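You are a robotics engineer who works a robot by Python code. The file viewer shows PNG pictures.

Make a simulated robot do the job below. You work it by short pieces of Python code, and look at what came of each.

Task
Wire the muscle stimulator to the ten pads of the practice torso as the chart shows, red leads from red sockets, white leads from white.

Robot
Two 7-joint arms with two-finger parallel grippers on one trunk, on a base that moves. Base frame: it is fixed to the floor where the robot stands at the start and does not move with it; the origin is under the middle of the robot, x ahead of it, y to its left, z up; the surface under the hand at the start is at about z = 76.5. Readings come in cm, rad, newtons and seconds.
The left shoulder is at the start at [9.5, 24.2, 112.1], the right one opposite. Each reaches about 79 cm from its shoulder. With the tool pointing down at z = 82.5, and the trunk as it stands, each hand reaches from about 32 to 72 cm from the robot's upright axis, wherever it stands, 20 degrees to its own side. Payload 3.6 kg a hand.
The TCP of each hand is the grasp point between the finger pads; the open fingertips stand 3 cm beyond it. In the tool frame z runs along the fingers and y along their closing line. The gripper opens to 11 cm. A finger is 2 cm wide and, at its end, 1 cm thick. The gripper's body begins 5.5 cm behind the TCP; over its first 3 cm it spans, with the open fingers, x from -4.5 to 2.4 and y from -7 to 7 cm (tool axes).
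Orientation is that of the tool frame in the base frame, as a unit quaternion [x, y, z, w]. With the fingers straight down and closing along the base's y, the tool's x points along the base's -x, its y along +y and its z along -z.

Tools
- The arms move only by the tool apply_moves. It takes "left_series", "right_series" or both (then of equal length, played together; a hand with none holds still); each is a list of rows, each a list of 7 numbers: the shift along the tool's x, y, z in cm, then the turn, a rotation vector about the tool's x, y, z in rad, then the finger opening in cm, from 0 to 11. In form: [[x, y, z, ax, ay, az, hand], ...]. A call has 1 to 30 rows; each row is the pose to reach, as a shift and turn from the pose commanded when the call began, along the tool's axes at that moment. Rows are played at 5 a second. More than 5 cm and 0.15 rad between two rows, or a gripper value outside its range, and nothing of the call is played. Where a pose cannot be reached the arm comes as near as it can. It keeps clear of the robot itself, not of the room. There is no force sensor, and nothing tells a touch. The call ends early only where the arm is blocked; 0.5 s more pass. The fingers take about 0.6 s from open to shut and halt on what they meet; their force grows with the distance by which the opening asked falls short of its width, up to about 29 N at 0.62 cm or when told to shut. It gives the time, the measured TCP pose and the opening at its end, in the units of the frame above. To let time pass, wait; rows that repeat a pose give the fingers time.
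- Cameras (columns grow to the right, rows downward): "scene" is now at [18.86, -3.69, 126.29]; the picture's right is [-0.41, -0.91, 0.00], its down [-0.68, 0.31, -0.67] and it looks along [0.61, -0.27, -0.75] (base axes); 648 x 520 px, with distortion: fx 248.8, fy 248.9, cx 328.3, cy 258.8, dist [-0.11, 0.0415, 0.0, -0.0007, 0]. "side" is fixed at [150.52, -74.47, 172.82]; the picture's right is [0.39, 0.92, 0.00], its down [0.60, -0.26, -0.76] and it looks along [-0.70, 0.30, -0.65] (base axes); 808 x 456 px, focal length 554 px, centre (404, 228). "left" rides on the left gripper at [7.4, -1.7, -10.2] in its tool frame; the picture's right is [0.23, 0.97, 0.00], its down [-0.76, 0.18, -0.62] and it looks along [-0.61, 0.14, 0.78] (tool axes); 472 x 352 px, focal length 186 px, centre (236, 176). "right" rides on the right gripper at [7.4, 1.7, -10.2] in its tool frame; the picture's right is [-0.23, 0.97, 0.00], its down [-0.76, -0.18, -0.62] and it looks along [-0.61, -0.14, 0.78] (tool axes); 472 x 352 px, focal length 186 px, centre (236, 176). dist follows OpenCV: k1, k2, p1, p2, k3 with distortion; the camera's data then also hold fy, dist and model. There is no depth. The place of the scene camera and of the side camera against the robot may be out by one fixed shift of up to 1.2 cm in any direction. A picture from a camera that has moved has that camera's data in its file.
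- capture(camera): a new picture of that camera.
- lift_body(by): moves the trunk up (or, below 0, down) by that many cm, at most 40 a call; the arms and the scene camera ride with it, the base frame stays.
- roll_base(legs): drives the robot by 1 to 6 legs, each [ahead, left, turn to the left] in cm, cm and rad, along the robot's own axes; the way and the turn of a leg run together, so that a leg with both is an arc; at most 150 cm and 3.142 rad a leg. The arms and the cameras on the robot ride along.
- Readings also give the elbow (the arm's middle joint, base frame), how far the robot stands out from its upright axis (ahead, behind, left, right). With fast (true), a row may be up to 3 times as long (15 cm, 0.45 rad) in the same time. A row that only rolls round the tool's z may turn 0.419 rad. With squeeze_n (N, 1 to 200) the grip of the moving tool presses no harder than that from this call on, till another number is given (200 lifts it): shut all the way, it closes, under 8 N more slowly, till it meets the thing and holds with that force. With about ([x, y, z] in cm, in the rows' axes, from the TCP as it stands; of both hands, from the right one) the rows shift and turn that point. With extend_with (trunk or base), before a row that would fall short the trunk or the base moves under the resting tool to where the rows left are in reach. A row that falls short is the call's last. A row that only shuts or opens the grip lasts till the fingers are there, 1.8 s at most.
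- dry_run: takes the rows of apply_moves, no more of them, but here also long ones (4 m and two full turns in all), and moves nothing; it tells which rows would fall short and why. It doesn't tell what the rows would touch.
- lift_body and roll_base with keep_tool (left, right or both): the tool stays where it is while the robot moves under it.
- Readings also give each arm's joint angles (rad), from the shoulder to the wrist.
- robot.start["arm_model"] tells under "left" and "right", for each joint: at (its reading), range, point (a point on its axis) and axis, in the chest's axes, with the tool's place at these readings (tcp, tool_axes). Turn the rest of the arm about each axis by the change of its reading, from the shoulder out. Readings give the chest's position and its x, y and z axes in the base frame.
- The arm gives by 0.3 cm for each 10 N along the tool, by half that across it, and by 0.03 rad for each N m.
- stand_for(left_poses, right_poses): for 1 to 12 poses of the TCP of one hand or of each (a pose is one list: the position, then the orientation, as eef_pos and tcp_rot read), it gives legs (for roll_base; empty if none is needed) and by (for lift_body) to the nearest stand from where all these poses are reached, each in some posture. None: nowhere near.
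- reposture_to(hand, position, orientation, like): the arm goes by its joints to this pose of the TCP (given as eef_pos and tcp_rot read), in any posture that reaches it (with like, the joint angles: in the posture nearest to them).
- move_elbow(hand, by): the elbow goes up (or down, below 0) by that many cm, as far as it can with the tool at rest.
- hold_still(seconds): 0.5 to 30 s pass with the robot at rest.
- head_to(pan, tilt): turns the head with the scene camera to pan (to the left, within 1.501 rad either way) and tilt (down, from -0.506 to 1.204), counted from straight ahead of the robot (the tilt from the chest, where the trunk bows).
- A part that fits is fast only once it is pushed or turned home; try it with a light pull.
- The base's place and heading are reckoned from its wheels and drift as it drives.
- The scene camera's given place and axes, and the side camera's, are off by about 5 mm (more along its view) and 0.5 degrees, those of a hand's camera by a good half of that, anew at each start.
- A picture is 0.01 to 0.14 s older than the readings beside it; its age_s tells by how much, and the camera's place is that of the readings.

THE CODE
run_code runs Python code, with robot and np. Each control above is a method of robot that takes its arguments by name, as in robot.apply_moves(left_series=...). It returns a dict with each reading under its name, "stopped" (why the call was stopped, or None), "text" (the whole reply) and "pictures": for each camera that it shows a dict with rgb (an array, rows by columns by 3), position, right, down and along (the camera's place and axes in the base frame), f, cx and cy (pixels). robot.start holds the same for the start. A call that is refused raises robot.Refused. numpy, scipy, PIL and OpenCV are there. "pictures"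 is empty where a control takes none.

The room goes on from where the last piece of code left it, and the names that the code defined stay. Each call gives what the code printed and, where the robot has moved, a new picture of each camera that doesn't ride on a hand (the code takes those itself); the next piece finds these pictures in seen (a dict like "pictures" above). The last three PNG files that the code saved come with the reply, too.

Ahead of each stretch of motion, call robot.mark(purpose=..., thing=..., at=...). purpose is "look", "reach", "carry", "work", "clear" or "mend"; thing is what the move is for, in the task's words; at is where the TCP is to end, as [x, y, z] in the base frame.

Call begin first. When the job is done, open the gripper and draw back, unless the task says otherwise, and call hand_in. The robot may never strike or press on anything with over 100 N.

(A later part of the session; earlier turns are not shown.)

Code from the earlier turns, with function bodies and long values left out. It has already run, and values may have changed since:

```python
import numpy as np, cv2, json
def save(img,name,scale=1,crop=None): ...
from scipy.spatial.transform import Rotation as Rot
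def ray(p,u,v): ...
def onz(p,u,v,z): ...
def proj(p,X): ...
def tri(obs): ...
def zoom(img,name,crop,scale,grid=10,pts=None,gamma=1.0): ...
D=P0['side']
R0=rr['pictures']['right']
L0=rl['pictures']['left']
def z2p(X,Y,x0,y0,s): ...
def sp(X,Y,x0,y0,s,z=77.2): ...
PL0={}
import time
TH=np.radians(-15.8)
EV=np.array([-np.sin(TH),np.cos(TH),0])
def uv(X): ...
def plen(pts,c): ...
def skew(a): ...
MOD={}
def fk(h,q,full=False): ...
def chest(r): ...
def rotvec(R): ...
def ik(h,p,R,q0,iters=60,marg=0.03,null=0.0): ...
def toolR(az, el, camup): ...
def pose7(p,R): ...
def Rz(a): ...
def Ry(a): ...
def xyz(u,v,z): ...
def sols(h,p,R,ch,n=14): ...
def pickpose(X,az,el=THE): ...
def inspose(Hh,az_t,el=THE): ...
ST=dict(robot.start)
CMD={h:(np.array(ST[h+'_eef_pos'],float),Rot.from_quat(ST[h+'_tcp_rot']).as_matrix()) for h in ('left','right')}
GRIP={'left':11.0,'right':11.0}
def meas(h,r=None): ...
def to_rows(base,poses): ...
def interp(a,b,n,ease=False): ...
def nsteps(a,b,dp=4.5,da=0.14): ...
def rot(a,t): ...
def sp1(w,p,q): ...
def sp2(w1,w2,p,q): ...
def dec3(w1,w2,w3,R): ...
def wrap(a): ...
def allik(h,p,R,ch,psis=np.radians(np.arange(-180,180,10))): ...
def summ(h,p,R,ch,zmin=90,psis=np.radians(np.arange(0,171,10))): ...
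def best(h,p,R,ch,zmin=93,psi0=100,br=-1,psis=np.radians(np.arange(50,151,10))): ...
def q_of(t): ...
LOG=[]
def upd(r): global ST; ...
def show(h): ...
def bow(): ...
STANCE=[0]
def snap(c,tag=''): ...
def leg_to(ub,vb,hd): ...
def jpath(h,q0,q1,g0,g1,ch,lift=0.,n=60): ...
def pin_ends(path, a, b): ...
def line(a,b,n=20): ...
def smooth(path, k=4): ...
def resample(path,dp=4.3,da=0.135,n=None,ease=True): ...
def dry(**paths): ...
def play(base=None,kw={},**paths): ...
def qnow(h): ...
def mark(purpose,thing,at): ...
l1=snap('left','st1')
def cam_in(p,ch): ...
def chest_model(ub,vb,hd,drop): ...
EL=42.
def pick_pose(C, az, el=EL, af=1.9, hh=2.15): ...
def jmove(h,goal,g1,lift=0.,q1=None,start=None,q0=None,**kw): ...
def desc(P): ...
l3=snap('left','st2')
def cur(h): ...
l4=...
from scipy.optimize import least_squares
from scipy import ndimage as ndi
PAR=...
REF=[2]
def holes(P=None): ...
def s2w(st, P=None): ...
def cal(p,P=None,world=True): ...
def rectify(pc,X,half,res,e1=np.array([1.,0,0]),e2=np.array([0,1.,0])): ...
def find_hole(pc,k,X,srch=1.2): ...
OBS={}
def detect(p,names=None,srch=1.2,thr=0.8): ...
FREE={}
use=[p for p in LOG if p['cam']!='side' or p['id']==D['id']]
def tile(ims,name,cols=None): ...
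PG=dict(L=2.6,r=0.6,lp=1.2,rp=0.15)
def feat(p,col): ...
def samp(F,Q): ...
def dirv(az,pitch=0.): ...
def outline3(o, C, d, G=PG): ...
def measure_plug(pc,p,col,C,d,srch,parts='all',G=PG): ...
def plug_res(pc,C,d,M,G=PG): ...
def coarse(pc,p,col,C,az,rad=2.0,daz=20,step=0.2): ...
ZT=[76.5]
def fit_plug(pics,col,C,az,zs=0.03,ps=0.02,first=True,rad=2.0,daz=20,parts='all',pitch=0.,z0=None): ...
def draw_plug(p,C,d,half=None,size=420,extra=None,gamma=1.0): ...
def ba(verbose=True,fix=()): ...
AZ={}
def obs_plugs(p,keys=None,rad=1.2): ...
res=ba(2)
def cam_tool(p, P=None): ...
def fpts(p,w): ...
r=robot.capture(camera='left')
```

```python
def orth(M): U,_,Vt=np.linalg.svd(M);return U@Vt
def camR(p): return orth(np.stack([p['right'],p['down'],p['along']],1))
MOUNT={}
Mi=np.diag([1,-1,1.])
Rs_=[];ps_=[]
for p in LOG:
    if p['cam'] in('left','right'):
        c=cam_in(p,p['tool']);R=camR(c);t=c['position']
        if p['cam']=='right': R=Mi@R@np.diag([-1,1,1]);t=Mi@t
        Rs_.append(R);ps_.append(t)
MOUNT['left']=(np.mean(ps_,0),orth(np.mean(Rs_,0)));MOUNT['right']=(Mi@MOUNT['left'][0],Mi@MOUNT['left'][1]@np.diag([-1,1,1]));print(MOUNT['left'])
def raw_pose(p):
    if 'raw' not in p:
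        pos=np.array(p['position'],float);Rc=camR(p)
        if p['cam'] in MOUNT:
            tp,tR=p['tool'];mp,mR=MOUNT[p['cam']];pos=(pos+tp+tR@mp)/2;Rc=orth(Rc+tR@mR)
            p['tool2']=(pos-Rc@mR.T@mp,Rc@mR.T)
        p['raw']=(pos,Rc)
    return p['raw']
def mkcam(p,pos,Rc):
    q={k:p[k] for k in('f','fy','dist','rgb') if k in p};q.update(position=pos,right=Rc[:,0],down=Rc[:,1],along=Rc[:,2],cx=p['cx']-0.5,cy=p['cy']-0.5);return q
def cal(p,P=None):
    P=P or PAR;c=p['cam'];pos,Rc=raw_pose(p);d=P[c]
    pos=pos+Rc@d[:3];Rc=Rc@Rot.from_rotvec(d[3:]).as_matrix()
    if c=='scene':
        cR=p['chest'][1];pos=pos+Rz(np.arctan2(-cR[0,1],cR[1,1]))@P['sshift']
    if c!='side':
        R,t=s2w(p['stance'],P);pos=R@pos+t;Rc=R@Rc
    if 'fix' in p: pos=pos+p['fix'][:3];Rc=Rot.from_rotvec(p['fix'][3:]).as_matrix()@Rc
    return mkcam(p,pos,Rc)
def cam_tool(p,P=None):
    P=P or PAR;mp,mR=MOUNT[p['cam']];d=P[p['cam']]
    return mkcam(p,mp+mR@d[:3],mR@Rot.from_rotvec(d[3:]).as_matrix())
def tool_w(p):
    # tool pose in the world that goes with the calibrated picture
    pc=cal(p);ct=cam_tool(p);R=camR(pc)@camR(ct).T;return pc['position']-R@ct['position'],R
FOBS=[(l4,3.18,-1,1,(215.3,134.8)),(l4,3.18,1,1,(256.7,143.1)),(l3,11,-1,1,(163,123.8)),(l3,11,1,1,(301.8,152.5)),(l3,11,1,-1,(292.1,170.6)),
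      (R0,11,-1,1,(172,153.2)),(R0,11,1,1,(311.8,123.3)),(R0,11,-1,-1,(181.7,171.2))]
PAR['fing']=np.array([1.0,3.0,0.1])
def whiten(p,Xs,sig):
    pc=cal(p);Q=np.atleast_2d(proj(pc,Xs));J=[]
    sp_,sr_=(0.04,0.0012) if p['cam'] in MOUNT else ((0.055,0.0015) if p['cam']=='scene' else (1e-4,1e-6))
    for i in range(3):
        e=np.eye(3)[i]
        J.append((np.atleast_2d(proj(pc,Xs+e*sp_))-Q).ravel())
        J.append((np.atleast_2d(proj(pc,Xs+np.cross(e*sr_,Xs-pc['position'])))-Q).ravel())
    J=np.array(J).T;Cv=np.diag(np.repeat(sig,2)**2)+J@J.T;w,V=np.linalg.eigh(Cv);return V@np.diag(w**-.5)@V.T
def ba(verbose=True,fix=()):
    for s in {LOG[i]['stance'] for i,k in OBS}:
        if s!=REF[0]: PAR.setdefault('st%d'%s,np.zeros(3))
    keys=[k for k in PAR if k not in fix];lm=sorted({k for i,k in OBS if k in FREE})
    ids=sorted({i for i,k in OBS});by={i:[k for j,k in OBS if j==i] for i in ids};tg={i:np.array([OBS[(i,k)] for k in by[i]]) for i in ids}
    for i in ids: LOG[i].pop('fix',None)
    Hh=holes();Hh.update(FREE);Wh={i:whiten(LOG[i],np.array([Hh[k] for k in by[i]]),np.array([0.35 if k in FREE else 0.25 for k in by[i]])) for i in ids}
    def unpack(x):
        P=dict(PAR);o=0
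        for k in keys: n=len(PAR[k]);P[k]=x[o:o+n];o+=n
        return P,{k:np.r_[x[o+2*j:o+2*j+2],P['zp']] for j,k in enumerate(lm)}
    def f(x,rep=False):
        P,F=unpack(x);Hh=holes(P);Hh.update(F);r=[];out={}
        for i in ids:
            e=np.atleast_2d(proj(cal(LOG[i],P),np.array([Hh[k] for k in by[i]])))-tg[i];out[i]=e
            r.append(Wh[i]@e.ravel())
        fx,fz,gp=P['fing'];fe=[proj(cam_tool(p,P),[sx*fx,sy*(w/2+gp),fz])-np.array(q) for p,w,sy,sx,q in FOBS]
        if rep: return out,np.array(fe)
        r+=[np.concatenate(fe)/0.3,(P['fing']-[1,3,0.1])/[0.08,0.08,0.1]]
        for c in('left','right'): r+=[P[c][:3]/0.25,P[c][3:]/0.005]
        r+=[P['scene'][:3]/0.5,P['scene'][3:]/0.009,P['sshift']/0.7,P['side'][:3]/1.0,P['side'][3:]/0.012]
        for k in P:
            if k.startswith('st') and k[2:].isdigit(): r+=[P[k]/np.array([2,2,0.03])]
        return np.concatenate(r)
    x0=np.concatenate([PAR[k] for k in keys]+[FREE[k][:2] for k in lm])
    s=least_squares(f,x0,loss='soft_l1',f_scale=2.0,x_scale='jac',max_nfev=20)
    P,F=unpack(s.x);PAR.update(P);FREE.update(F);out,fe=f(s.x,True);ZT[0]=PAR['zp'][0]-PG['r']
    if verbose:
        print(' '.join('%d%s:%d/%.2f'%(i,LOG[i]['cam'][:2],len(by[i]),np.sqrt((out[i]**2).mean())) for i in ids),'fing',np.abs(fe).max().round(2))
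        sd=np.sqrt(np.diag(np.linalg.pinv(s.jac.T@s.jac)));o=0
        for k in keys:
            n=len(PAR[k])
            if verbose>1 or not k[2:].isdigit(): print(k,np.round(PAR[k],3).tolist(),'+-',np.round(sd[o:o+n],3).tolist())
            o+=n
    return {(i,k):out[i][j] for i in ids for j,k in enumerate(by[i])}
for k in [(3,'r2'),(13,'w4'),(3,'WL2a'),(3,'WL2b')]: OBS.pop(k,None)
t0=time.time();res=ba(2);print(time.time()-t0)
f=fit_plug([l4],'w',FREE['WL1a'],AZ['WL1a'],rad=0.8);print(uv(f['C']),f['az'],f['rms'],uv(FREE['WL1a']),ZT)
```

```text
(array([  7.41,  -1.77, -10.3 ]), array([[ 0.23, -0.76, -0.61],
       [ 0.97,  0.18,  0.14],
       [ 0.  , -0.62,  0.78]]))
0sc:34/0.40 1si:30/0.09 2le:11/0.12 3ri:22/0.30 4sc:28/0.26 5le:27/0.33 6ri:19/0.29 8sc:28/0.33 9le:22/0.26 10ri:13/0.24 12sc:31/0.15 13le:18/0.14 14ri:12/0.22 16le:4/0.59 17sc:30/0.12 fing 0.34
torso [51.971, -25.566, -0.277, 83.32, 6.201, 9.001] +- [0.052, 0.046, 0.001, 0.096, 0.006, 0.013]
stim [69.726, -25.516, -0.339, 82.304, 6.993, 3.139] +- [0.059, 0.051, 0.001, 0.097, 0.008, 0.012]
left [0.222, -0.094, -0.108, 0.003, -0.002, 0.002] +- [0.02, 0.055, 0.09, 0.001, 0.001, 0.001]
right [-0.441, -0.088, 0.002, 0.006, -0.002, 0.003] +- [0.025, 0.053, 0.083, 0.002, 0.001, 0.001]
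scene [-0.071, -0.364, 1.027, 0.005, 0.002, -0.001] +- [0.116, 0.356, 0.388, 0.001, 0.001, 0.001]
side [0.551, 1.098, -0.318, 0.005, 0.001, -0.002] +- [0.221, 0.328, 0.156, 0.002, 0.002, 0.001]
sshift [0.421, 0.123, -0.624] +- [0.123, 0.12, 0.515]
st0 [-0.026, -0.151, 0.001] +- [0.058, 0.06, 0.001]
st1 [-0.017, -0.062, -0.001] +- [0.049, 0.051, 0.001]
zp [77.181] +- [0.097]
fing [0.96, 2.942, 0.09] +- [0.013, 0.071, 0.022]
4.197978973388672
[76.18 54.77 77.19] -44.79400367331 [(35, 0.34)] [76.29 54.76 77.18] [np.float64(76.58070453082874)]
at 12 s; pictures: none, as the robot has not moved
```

```python
def pick_pose(C,az,el=EL,af=2.03,clear=0.04):
    R=toolR(az,el,True);a=np.array([np.cos(np.radians(az)),np.sin(np.radians(az)),0]);e=np.radians(el)
    hh=3*np.sin(e)+np.cos(e)+clear-PG['r'];af=3*np.cos(e)+np.sin(e)+0.40-PG['L']/2
    return C-af*a+np.array([0,0,hh]),R
def meas_w(h):
    R,t=s2w(STANCE[0]);p,Q=meas(h);return R@p+t,R@Q
def mv(h,path,base,n=None,dp=4.3,da=0.135,tail=None,kw={},check=False):
    P=resample(path,dp,da,n)+(tail or [])
    if check:
        t=robot.dry_run(**{h+'_series':to_rows(base,P if len(P)<=30 else resample(path,n=30,ease=False))})['text']
        if 'every row' not in t: print('DRY:',t);return None
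    k=int(np.ceil(len(P)/30));cuts=[int(round(len(P)*i/k)) for i in range(k+1)];b=base
    for i,j in zip(cuts,cuts[1:]):
        r=upd(robot.apply_moves(**{h+'_series':to_rows(b,P[i:j])},**kw));b=P[j-1][:2];CMD[h]=b;GRIP[h]=P[j-1][2]
        if r.get('stopped'): break
    p,R=meas_w(h);e=CMD[h][0]-p;er=rotvec(CMD[h][1]@R.T)
    if np.linalg.norm(e)>0.3 or np.linalg.norm(er)>0.015: print(h,'off by',uv(e),'rot',np.round(er,3).tolist())
    return r
h='left';base=tool_w(l4);p,R=pick_pose(f['C'],f['az'])
mark('reach','white lead',p)
mv(h,line((*base,3.2),(p+[0,0,2.5],R,3.0)),base,dp=2.5);show(h)
l5=snap(h,'preWL1')
f=fit_plug([l5],'w',f['C'],f['az'],rad=0.8);print(uv(f['C']),f['az'],f['rms'])
f2=fit_plug([l5,l4],'w',f['C'],f['az'],first=False,zs=1,ps=0.02);print(uv(f2['C']),f2['az'],f2['rms'])
print('tool',uv(tool_w(l5)[0]),'cmd',uv(CMD[h][0]))
tile([draw_plug(l5,f['C'],f['d'],size=600),zoom(l5['rgb'],None,(100,40,380,240),3,20)],'a.png')
```

```text
left t 13.8 uv [74.52 55.63 81.87] w 3.0 q [ 1.96  1.44 -2.12  1.18  2.79 -0.7   2.13] elbow [ 35.72  57.05 105.52] bow 16.0
[76.24 54.84 77.18] -44.69587463498693 [(34, 0.17)]
[76.23 54.81 77.16] -44.53531963283034 [(34, 0.34), (35, 0.57)]
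tool [74.53 55.73 81.84] cmd [74.41 55.75 81.88]
at 14 s; pictures: scene, side, a.png
```

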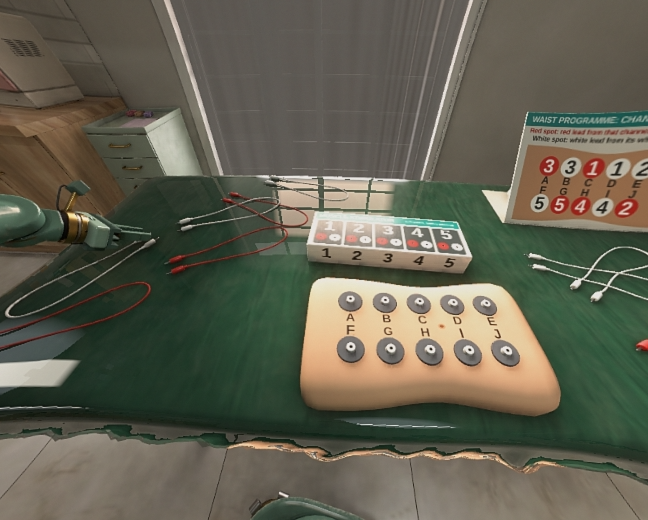

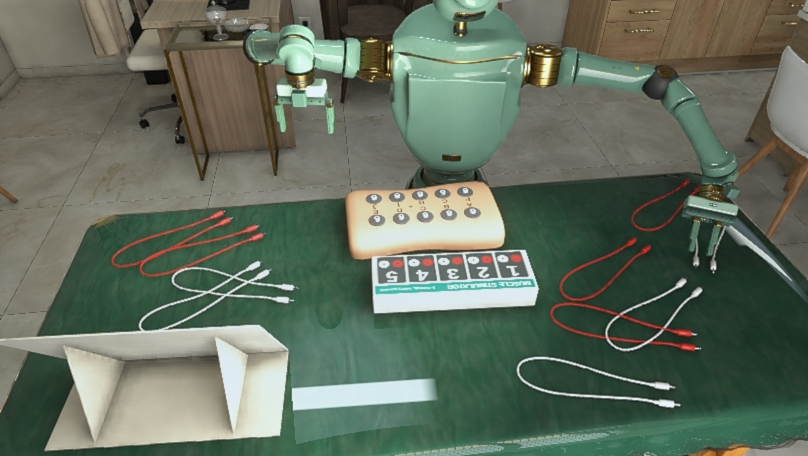

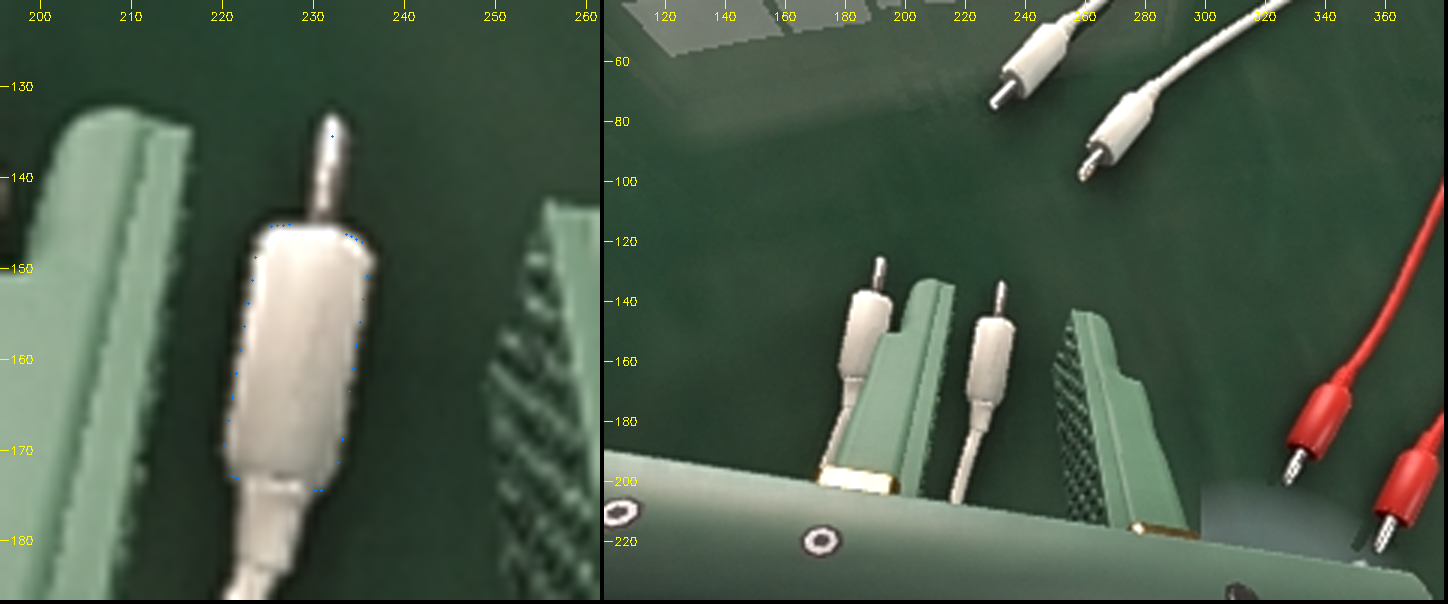

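```python
PG.update(lp=1.42)
base=tool_w(l5);p,R=pick_pose(f['C'],f['az'])
mv(h,line((*base,3.0),(p,R,2.6)),base,n=3,tail=[(p,R,0.0)]);show(h)
l6=snap(h,'gripWL1');print('tool',uv(tool_w(l6)[0]),'cmd',uv(CMD[h][0]))
g=fit_plug([l6],'w',f['C'],f['az'],first=False);print(uv(g['C']),g['az'],g['rms'])
tp,tR=tool_w(l6);print('in tool: C',tR.T@(g['C']-tp),'d',tR.T@g['d'],'tip',tR.T@(g['C']+g['d']*(PG['L']/2+PG['lp'])-tp))
tile([draw_plug(l6,g['C'],g['d'],size=640)],'a.png')
```

```text
left t 15.2 uv [74.52 55.75 79.55] w 1.04 q [ 1.78  1.42 -2.    1.15  2.85 -0.67  2.05] elbow [ 36.3   56.55 104.49] bow 16.0
tool [74.46 55.81 79.56] cmd [74.47 55.82 79.37]
[76.33 54.82 77.19] -44.63654566395618 [(27, 0.49)]
in tool: C [-0.34 -0.02  3.16] d [ 0.67 -0.    0.74] tip [ 1.48 -0.03  5.15]
at 15 s; pictures: scene, side, a.png
```

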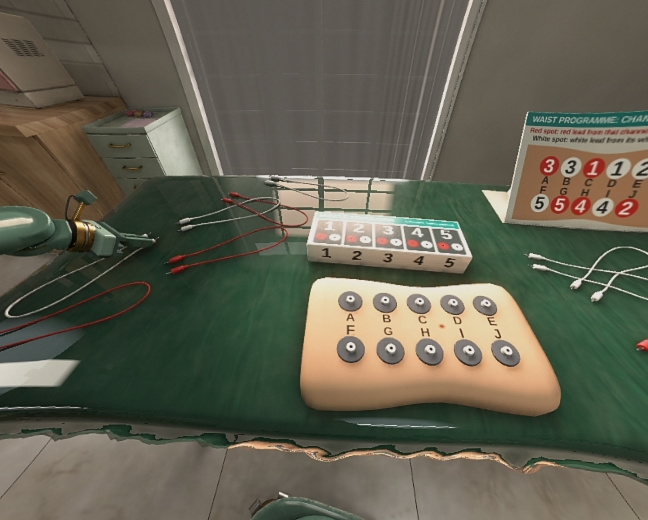

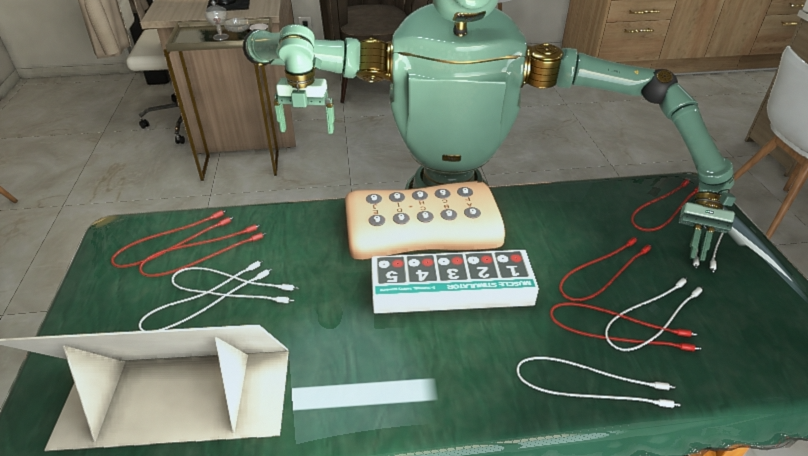

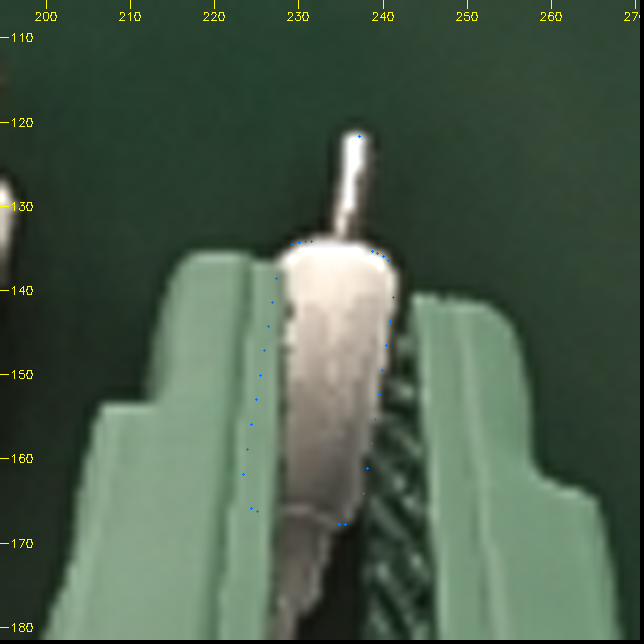

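```python
def chest_w():
    R,t=s2w(STANCE[0]);cp,cR=chest(ST);return R@cp+t,R@cR
def fore(h,q):
    m=MOD[h];R=np.eye(3)
    for i in range(4): R=R@rot(m['ax'][i],q[i]-m['at'][i])
    W=np.eye(3)
    for i in range(4,7): W=W@rot(m['ax'][i],q[i]-m['at'][i])
    return R,W@m['R']
def spline(pts,n=60):
    # corner-rounded polyline
    pts=np.array(pts,float);c=np.r_[0,np.cumsum(np.linalg.norm(np.diff(pts,axis=0),axis=1)+1e-9)];s=np.linspace(0,c[-1],n+1)
    Q=np.stack([np.interp(s,c,pts[:,i]) for i in range(3)],1)
    for _ in range(10): Q[1:-1]=(Q[:-2]+2*Q[1:-1]+Q[2:])/4
    return Q
def wpath(h,start,goal,g1,via=(),q1=None,r0=0.05,r1=0.95,mode='wrist',gs=(0.1,0.8),**kw):
    ch=chest_w();q0=qnow(h);Q=spline([start[0],*via,goal[0]]);n=len(Q)-1
    if q1 is None:
        t=best(h,*goal[:2],ch,**kw)
        if t is None: print('no posture');mode='slerp'
        else: q1=t[2];print('goal psi',t[0],'margin',round(t[1],2),q1,'elbow',uv(t[3]).round(0))
    if mode=='wrist':
        F0,_=fore(h,q0);F1,_=fore(h,q1);rv=rotvec(F0.T@F1)
        Rf=lambda s: ch[1]@F0@Rot.from_rotvec(rv*s).as_matrix()@fore(h,q0+(q1-q0)*s)[1]
    else:
        rv=rotvec(start[1].T@goal[1]);Rf=lambda s:start[1]@Rot.from_rotvec(rv*s).as_matrix()
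    e0=rotvec(start[1]@Rf(0).T);e1=rotvec(goal[1]@Rf(1).T);out=[]
    for i in range(n+1):
        s=np.clip((i/n-r0)/(r1-r0),0,1);sg=np.clip((i/n-gs[0])/(gs[1]-gs[0]),0,1)
        out.append((Q[i],Rot.from_rotvec(e0*(1-s)+e1*s).as_matrix()@Rf(s),start[2]+(g1-start[2])*sg))
    return out
def ins_R(d,az_t):
    # tool orientation that puts the held plug's axis d straight down, hand pointing along table azimuth az_t
    th=np.degrees(np.arctan2(d[0],d[2]));R=toolR(az_t+np.degrees(TH),90-th,False);v=R@d;c=np.cross(v,[0,0,-1.])
    return Rot.from_rotvec(c).as_matrix()@R
def ins_pose(Hh,HP,az_t,up):
    R=ins_R(HP['d'],az_t);return Hh+[0,0,up]-R@HP['tip'],R
def held(p,g):
    tp,tR=tool_w(p);C=tR.T@(g['C']-tp);d=tR.T@g['d'];return dict(C=C,d=d,tip=C+d*(PG['L']/2+PG['lp']))
HP=held(l6,g);HP['d']=np.array([HP['d'][0],0,HP['d'][2]]);HP['d']/=np.linalg.norm(HP['d'])
base=tool_w(l6);goal=ins_pose(holes()['w3'],HP,-55,3.0)
path=wpath(h,(*base,0.),goal,0.,via=[base[0]+[0,0,9],goal[0]+[0,0,4]+8*EV],r0=0.07,r1=0.9)
P=resample(path);desc(P);print(robot.dry_run(left_series=to_rows(base,resample(path,n=30,ease=False)))['text'])
```

```text
goal psi 100 margin 0.76 [ 1.94  0.36 -1.76  1.47  1.56 -0.86  0.73] elbow [ 55.  30. 108.]
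30 rows
[[ 74.5  55.8  82.1 -28.7  42.2   0. ]
 [ 74.3  51.6  88.9 -38.5  45.4   0. ]
 [ 74.   42.5  89.9 -47.5  48.9   0. ]
 [ 73.7  33.4  90.8 -53.4  51.8   0. ]
 [ 73.3  24.3  91.8 -56.1  53.6   0. ]
 [ 73.   15.1  92.7 -56.1  53.5   0. ]
 [ 72.7   5.9  93.6 -55.1  51.    0. ]
 [ 72.5  -5.2  90.9 -55.   47.7   0. ]
 [ 72.5  -6.7  90.1 -55.   47.7   0. ]]
left hand would fall short: row 26 (row 26: joint 2, 7 at its end (1 is at the shoulder); short by 1.4 cm and 3.543 rad; another posture of the arm reaches the last pose; with extend_with the robot looks for a place from which the rows are in reach)
at 15 s; pictures: scene, side
```

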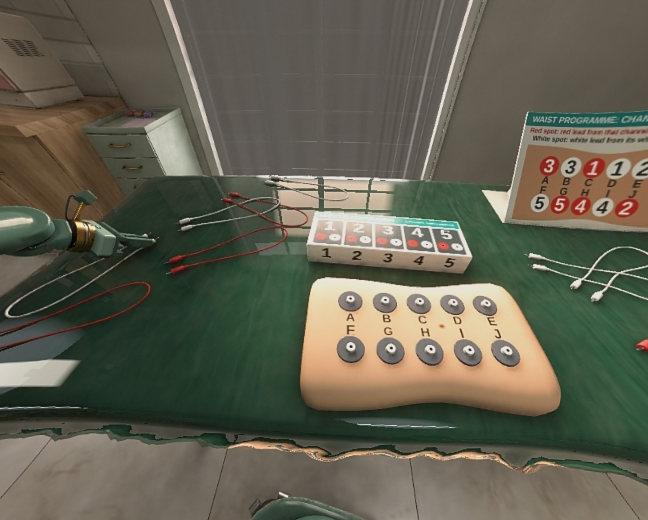

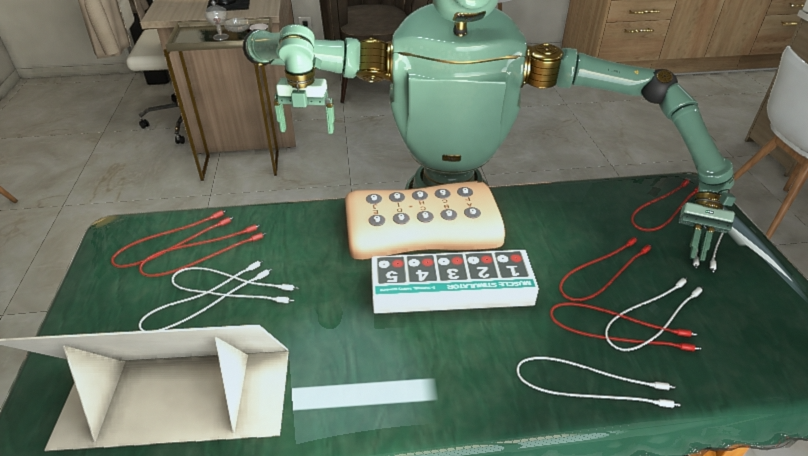

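```python
def to_rows(base,poses):
    p0,R0=base[:2];rows=[];prev=np.zeros(3)
    for p,R,g in poses:
        v=rotvec(R0.T@R);a=np.linalg.norm(v)
        if a>1e-6:
            w=v*(a-2*np.pi)/a
            if np.linalg.norm(w-prev)<np.linalg.norm(v-prev): v=w
        prev=v;rows.append([float(x) for x in list(R0.T@(p-p0))+list(v)+[g]])
    return rows
print(np.array(to_rows(base,P))[20:,3:6])
mark('carry','white lead to the white socket of channel 3',goal[0])
r=mv(h,path,base,check=True)
if r is not None:
    show(h);l7=snap(h,'hov w3');s7=snap('scene','hov w3');d7=snap('side')
    tile([zoom(l7['rgb'],None,(0,0,472,240),3,20,pts=proj(cal(l7),np.array(list(holes().values()))))],'a.png')
```

```text
[[-0.42  0.27  2.54]
 [-0.4   0.31  2.68]
 [-0.38  0.35  2.81]
 [-0.35  0.4   2.94]
 [-0.31  0.44  3.06]
 [-0.27  0.49  3.19]
 [-0.21  0.53  3.32]
 [-0.16  0.57  3.41]
 [-0.16  0.57  3.41]
 [-0.16  0.57  3.41]]
left t 21.7 uv [72.51 -6.65 90.27] w 1.04 q [ 1.87  0.37 -1.66  1.47  1.53 -0.93  0.72] elbow [ 54.32  30.73 106.63] bow 15.9
at 22 s; pictures: scene, side, a.png
```

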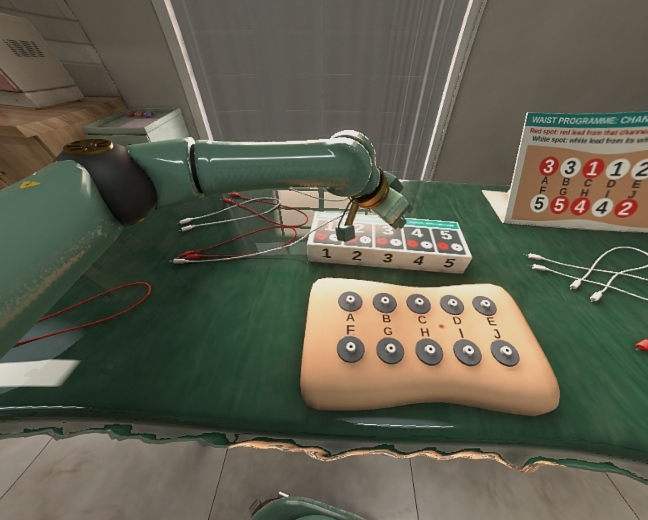

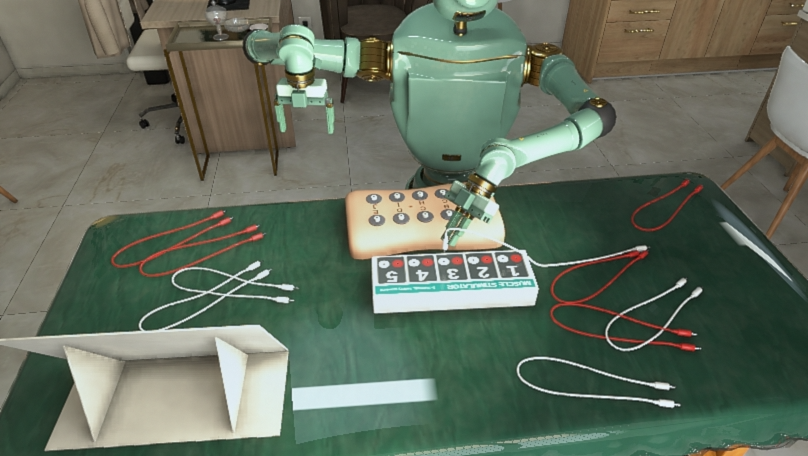

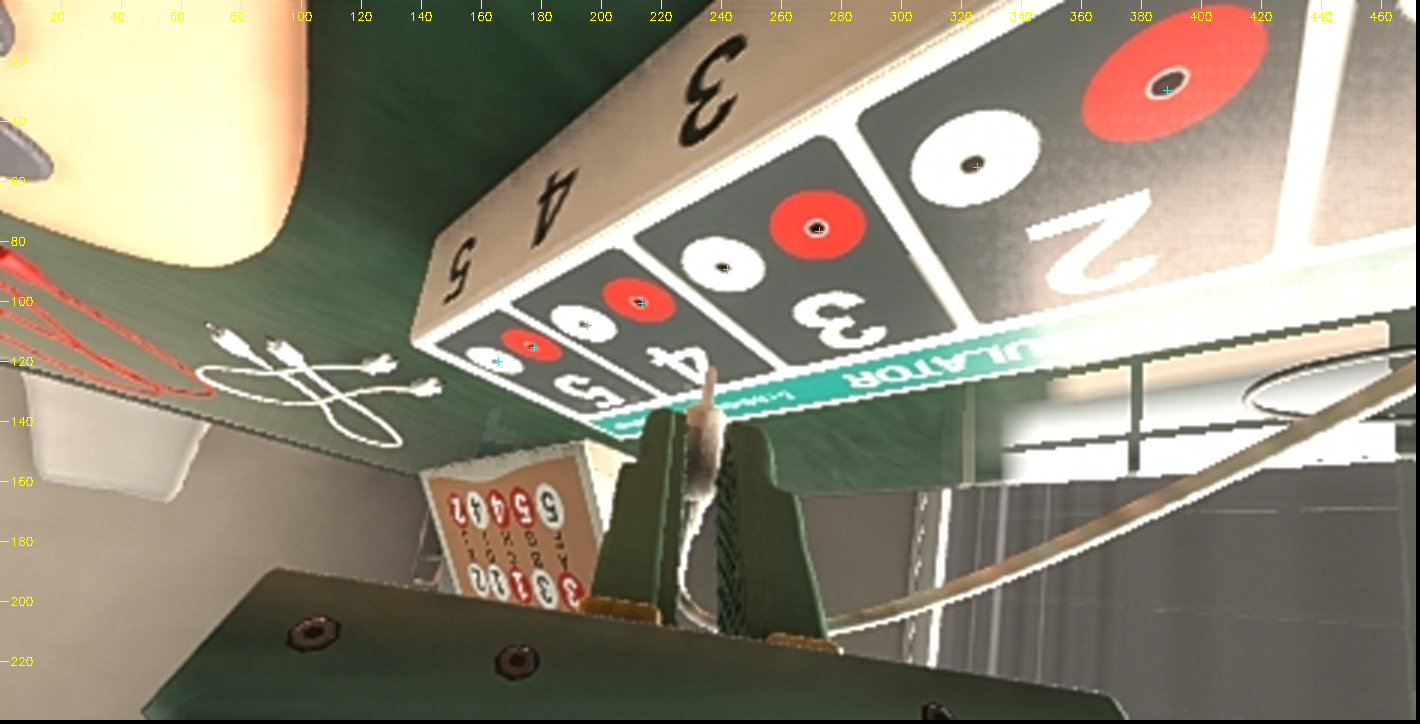

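```python
def relocal(p,names=None,extra=None,srch=0.6,thr=0.8,verbose=True):
    # small pose correction of one picture from the holes that it shows
    p.pop('fix',None);detect(p,names,srch,thr);Hh=holes();ks=[k for i,k in OBS if i==p['id'] and k in Hh]
    if not ks: print('no holes in',p['id']);return
    X=np.array([Hh[k] for k in ks]);tg=np.array([OBS[(p['id'],k)] for k in ks]);pc=cal(p)
    sg=np.array([0.07]*3+[0.002]*3) if p['cam']!='side' else np.array([0.02]*3+[0.0003]*3)
    if extra: sg=sg*extra
    w=np.array([1/np.hypot(0.25,0.02*pc['f']/np.linalg.norm(x-pc['position'])) for x in X])[:,None]
    def f(y):
        p['fix']=y;return np.r_[((np.atleast_2d(proj(cal(p),X))-tg)*w).ravel(),y/sg]
    s=least_squares(f,np.zeros(6),loss='soft_l1',x_scale=sg);e=f(s.x)[:-6].reshape(-1,2)/w
    if verbose: print('relocal',p['cam'],len(ks),'fix',np.round(s.x,3).tolist(),'rms',np.sqrt((e**2).mean()).round(2))
for p in(l7,s7): relocal(p)
tp,tR=tool_w(l7);print(uv(tp),uv(CMD[h][0]))
C=tp+tR@HP['C'];d=tR@HP['d'];print('tip',uv(tp+tR@HP['tip']),'hole',uv(holes()['w3']),'d',uv(d))
tile([draw_plug(p,C,d,size=460,extra=proj(cal(p),holes()['w3'])) for p in(l7,s7,d7)],'a.png')
zoom(d7['rgb'],'b.png',(520,230,670,320),7,10)
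```

```text
relocal left 8 fix [0.114, -0.05, -0.007, 0.001, -0.001, -0.0] rms 0.18
relocal scene 18 fix [0.01, 0.001, -0.014, -0.0, -0.0, 0.0] rms 0.07
[72.68 -6.66 90.23] [72.5  -6.74 90.11]
tip [74.02 -8.65 85.43] hole [73.84 -8.7  82.3 ] d [-0.   -0.01 -1.  ]
at 22 s; pictures: a.png, b.png
```

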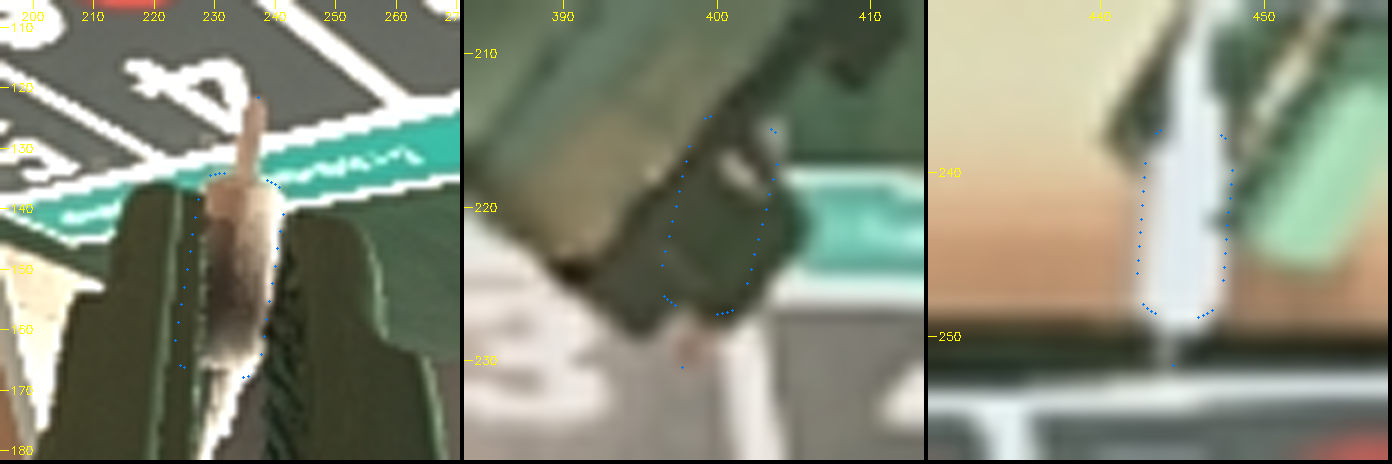

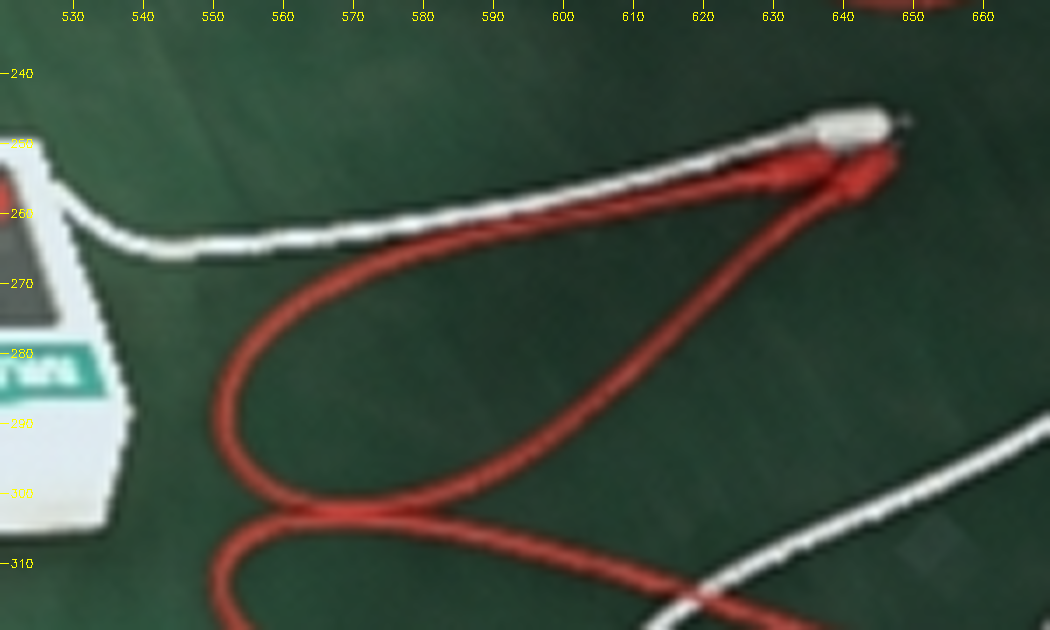

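```python
def lateral(p,C,d,ss,chan=lambda a:a[...,2],hw=1.1):
    # sideways offset (cm, along the picture's cross direction) of a bright bar from the predicted axis
    pc=cal(p);F=chan(p['rgb'].astype(float));e=np.cross(d,C-pc['position']);e/=np.linalg.norm(e);t=np.linspace(-hw,hw,67);out=[]
    for s in ss:
        v=samp(F,proj(pc,C+s*d+t[:,None]*e));j=np.argmax(ndi.gaussian_filter1d(v,4));top=v[j]
        hl=(top+v[:j+1].min())/2;hr=(top+v[j:].min())/2
        a=j
        while a>0 and v[a]>hl:a-=1
        b=j
        while b<len(t)-1 and v[b]>hr:b+=1
        ta=np.interp(hl,[v[a],v[a+1]],[t[a],t[a+1]]) if a<j else t[a];tb=np.interp(hr,[v[b],v[b-1]],[t[b],t[b-1]]) if b>j else t[b]
        out.append((s,(ta+tb)/2,tb-ta))
    return e,np.array(out)
relocal(d7)
e,o=lateral(d7,C,d,[-2,-1.6,-1.2,-.8,-.4,0,.4,.8,1.2,1.6,2.0,2.3,2.5]);print(uv(e));print(o.T)
print(proj(cal(d7),np.array([C+s*d for s in(0,1.27,2.0,2.7)])))
print(proj(cam_tool(l7),HP['tip']))
tile([zoom(d7['rgb'],None,(432,225,462,268),16,10,pts=proj(cal(d7),np.array([C+s*d for s in(-1.27,0,1.27,2.7)]+[holes()['w3']]))),
zoom(l7['rgb'],None,(221,112,251,155),16,10,pts=proj(cal(l7),np.array([C+s*d for s in(1.27,2.7)]))),zoom(l6['rgb'],None,(221,112,251,155),16,10,pts=proj(cal(l7),np.array([C+s*d for s in(1.27,2.7)])))],'a.png')
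```

```text
relocal side 11 fix [0.001, -0.0, -0.002, -0.0, -0.0, -0.0] rms 0.1
[ 0.23  0.97 -0.01]
[[-2.   -1.6  -1.2  -0.8  -0.4   0.    0.4   0.8   1.2   1.6   2.    2.3   2.5 ]
 [ 0.05  0.06  0.    0.04  0.02 -0.05  0.01  0.03  0.03 -0.01  0.02 -0.05 -0.12]
 [ 0.7   0.76  0.96  1.02  0.96  0.9   1.09  1.15  1.16  1.05  0.77  0.55  0.37]]
[[445.11 242.99]
 [444.79 247.12]
 [444.61 249.47]
 [444.44 251.71]]
[237.18 121.66]
at 22 s; pictures: a.png
```

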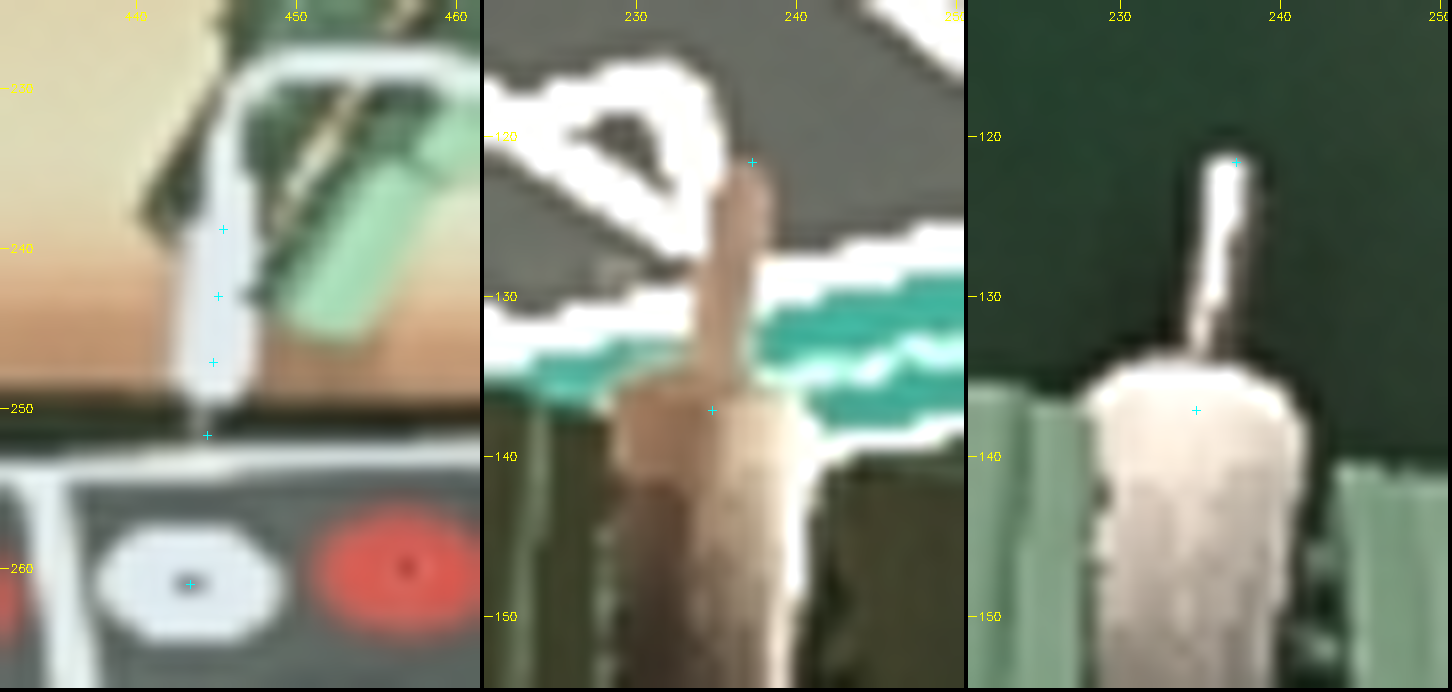

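```python
HP['tip']=HP['tip']+np.array([0,-0.02,0])
def tipw(p,HP): tp,tR=tool_w(p);return tp+tR@HP['tip'],tR@HP['d']
def hand_view(p,HP,k,size=520,half=26):
    pc=cal(p);tip,d=tipw(p,HP);Hh=holes()[k];c=proj(pc,tip);s=size/(2*half)
    foot=tip+d*(tip[2]-Hh[2])/(-d[2])
    return zoom(p['rgb'],None,(c[0]-half,c[1]-half+6,c[0]+half,c[1]+half+6),s,10,pts=proj(pc,np.array([tip,foot,tip-d*PG['lp']])))
def aim(p,HP,k):
    tip,d=tipw(p,HP);e=holes()[k]-tip;R=tool_w(p)[1];f=np.array([R[0,2],R[1,2],0]);f/=np.linalg.norm(f)
    print('hole-tip: ahead %.2f left %.2f down %.2f'%(e@f,e@np.cross([0,0,1],f),-e[2]),'axis tilt deg',np.degrees(np.array([d@f,d@np.cross([0,0,1],f)])).round(1));return e
base=tool_w(l7);goal=ins_pose(holes()['w3'],HP,-55,0.3)
mv(h,line((*base,0.),(*goal,0.)),base,n=4)
l8=snap(h,'pre w3');d8=snap('side');relocal(l8);aim(l8,HP,'w3');print(uv(tool_w(l8)[0]),uv(CMD[h][0]))
tip,d=tipw(l8,HP);C=tip-d*2.7
e,o=lateral(d8,C,d,[-2,-1.6,-1.2,-.8,-.4,0,.4,.8,1.2,1.6,2.0,2.3,2.5]);print(o.T)
tile([hand_view(l8,HP,'w3',640),zoom(d8['rgb'],None,(430,232,460,272),16,10,pts=proj(cal(d8),np.array([C+s*d for s in(-1.27,0,1.27,2.7)])))],'a.png')
```

```text
relocal left 7 fix [0.046, -0.02, -0.035, 0.002, -0.0, 0.001] rms 0.15
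hole-tip: ahead -0.00 left 0.05 down 0.25 axis tilt deg [-0.2  0.3]
[72.47 -6.77 87.37] [72.52 -6.72 87.41]
[[-2.   -1.6  -1.2  -0.8  -0.4   0.    0.4   0.8   1.2   1.6   2.    2.3   2.5 ]
 [-0.01 -0.    0.01  0.02 -0.05 -0.11  0.05  0.16  0.07 -0.01 -0.01  0.49  0.52]
 [ 0.68  0.75  1.08  1.16  1.12  1.07  1.2   1.09  1.17  1.09  1.43  0.9   0.88]]
at 23 s; pictures: scene, side, a.png
```

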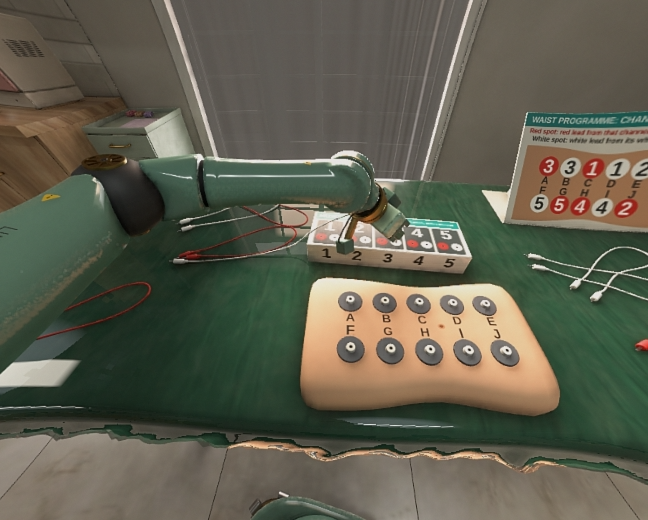

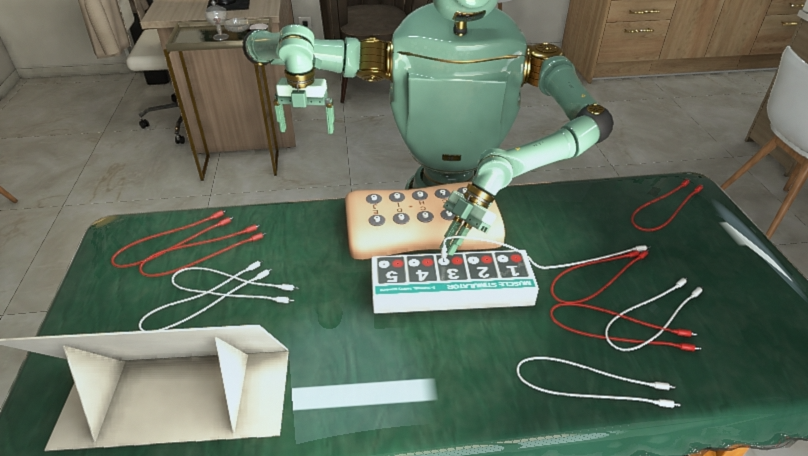

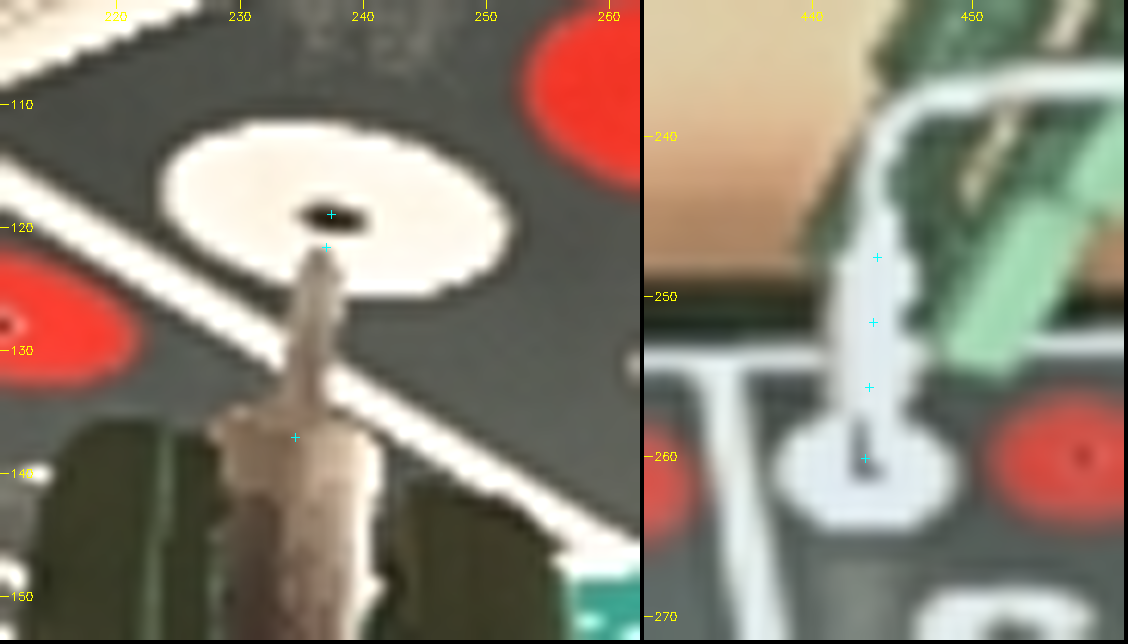

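```python
e=aim(l8,HP,'w3');base=tool_w(l8);p0,R0_=base;lat=np.array([e[0],e[1],0]);dz=-e[2]+PG['lp']
def rows_z(h,base,lat,zs,g=0.,kw={}):
    P=[(base[0]+lat-np.array([0,0,z]),base[1],g) for z in zs]
    r=upd(robot.apply_moves(**{h+'_series':to_rows(base,P)},**kw));CMD[h]=P[-1][:2];GRIP[h]=g;return r
mark('work','white plug into the white socket of channel 3',p0+lat-[0,0,dz])
rows_z(h,base,lat,[0.1,0.45,0.85,1.25,dz,dz+0.25])
l9=snap(h,'in w3');d9=snap('side');relocal(l9);aim(l9,HP,'w3');print(uv(tool_w(l9)[0]),uv(CMD[h][0]));show(h)
tile([hand_view(l9,HP,'w3',640),zoom(d9['rgb'],None,(430,232,460,272),16,10)],'a.png')
```

```text
hole-tip: ahead -0.00 left 0.05 down 0.25 axis tilt deg [-0.2  0.3]
relocal left 7 fix [0.084, -0.013, -0.016, 0.002, -0.001, 0.001] rms 0.45
hole-tip: ahead 0.01 left 0.01 down -0.87 axis tilt deg [0.6 0.1]
[72.48 -6.69 86.22] [72.51 -6.75 85.45]
left t 24.3 uv [72.41 -6.68 86.21] w 1.04 q [ 1.78  0.37 -1.67  1.45  1.42 -0.87  0.71] elbow [ 54.26  30.59 104.15] bow 15.8
at 24 s; pictures: scene, side, a.png
```

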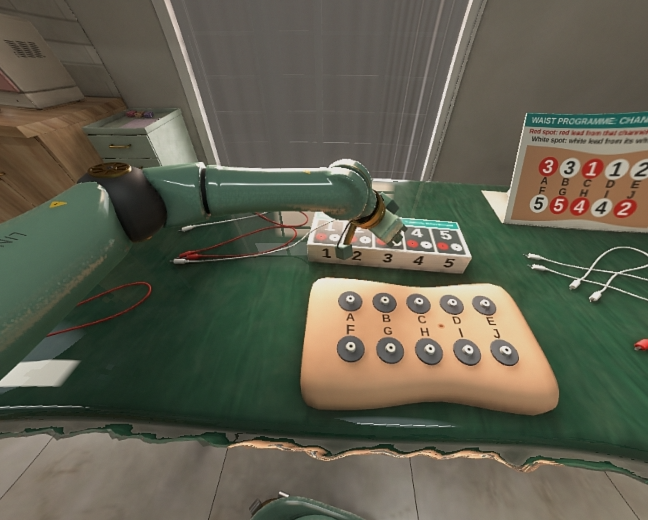

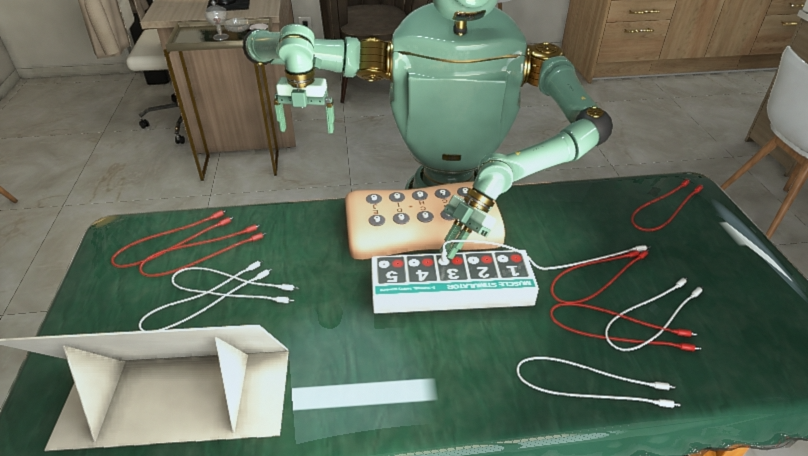

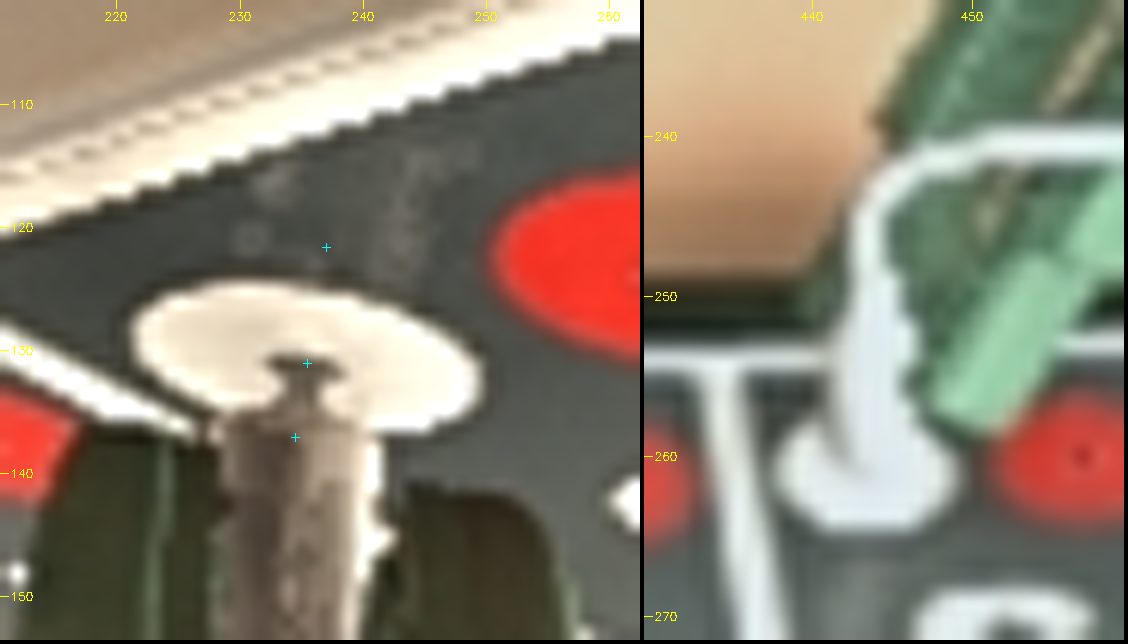

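```python
Hh=holes()['w3'];dd=np.array([0,0,-1.]);C9=Hh+[0,0,0.55+1.27]
e,o=lateral(d9,C9,dd,[-2.8,-2.4,-2,-1.6,-1.2,-.8,-.4,0,.4,.8,1.2]);print(o.T)
tip,d=tipw(l8,HP);e,o=lateral(d8,tip-2.7*d,d,[-2.8,-2.4,-2,-1.6,-1.2,-.8,-.4,0,.4,.8,1.2]);print(o.T)
s9=snap('scene')
tile([zoom(l8['rgb'],None,(210,112,270,220),6,10),zoom(l9['rgb'],None,(210,112,270,220),6,10),zoom(s9['rgb'],None,(370,205,425,260),11,10)],'a.png')
```

```text
[[-2.8  -2.4  -2.   -1.6  -1.2  -0.8  -0.4   0.    0.4   0.8   1.2 ]
 [-0.19 -0.17 -0.03 -0.02  0.03  0.03  0.04 -0.06  0.01  0.1   0.32]
 [ 0.5   0.55  0.72  0.77  1.01  1.18  0.99  0.96  1.12  1.2   1.19]]
[[-2.8  -2.4  -2.   -1.6  -1.2  -0.8  -0.4   0.    0.4   0.8   1.2 ]
 [-0.11 -0.08 -0.01 -0.    0.01  0.02 -0.05 -0.11  0.05  0.16  0.07]
 [ 0.49  0.53  0.68  0.75  1.08  1.16  1.12  1.07  1.2   1.09  1.17]]
at 24 s; pictures: a.png
```

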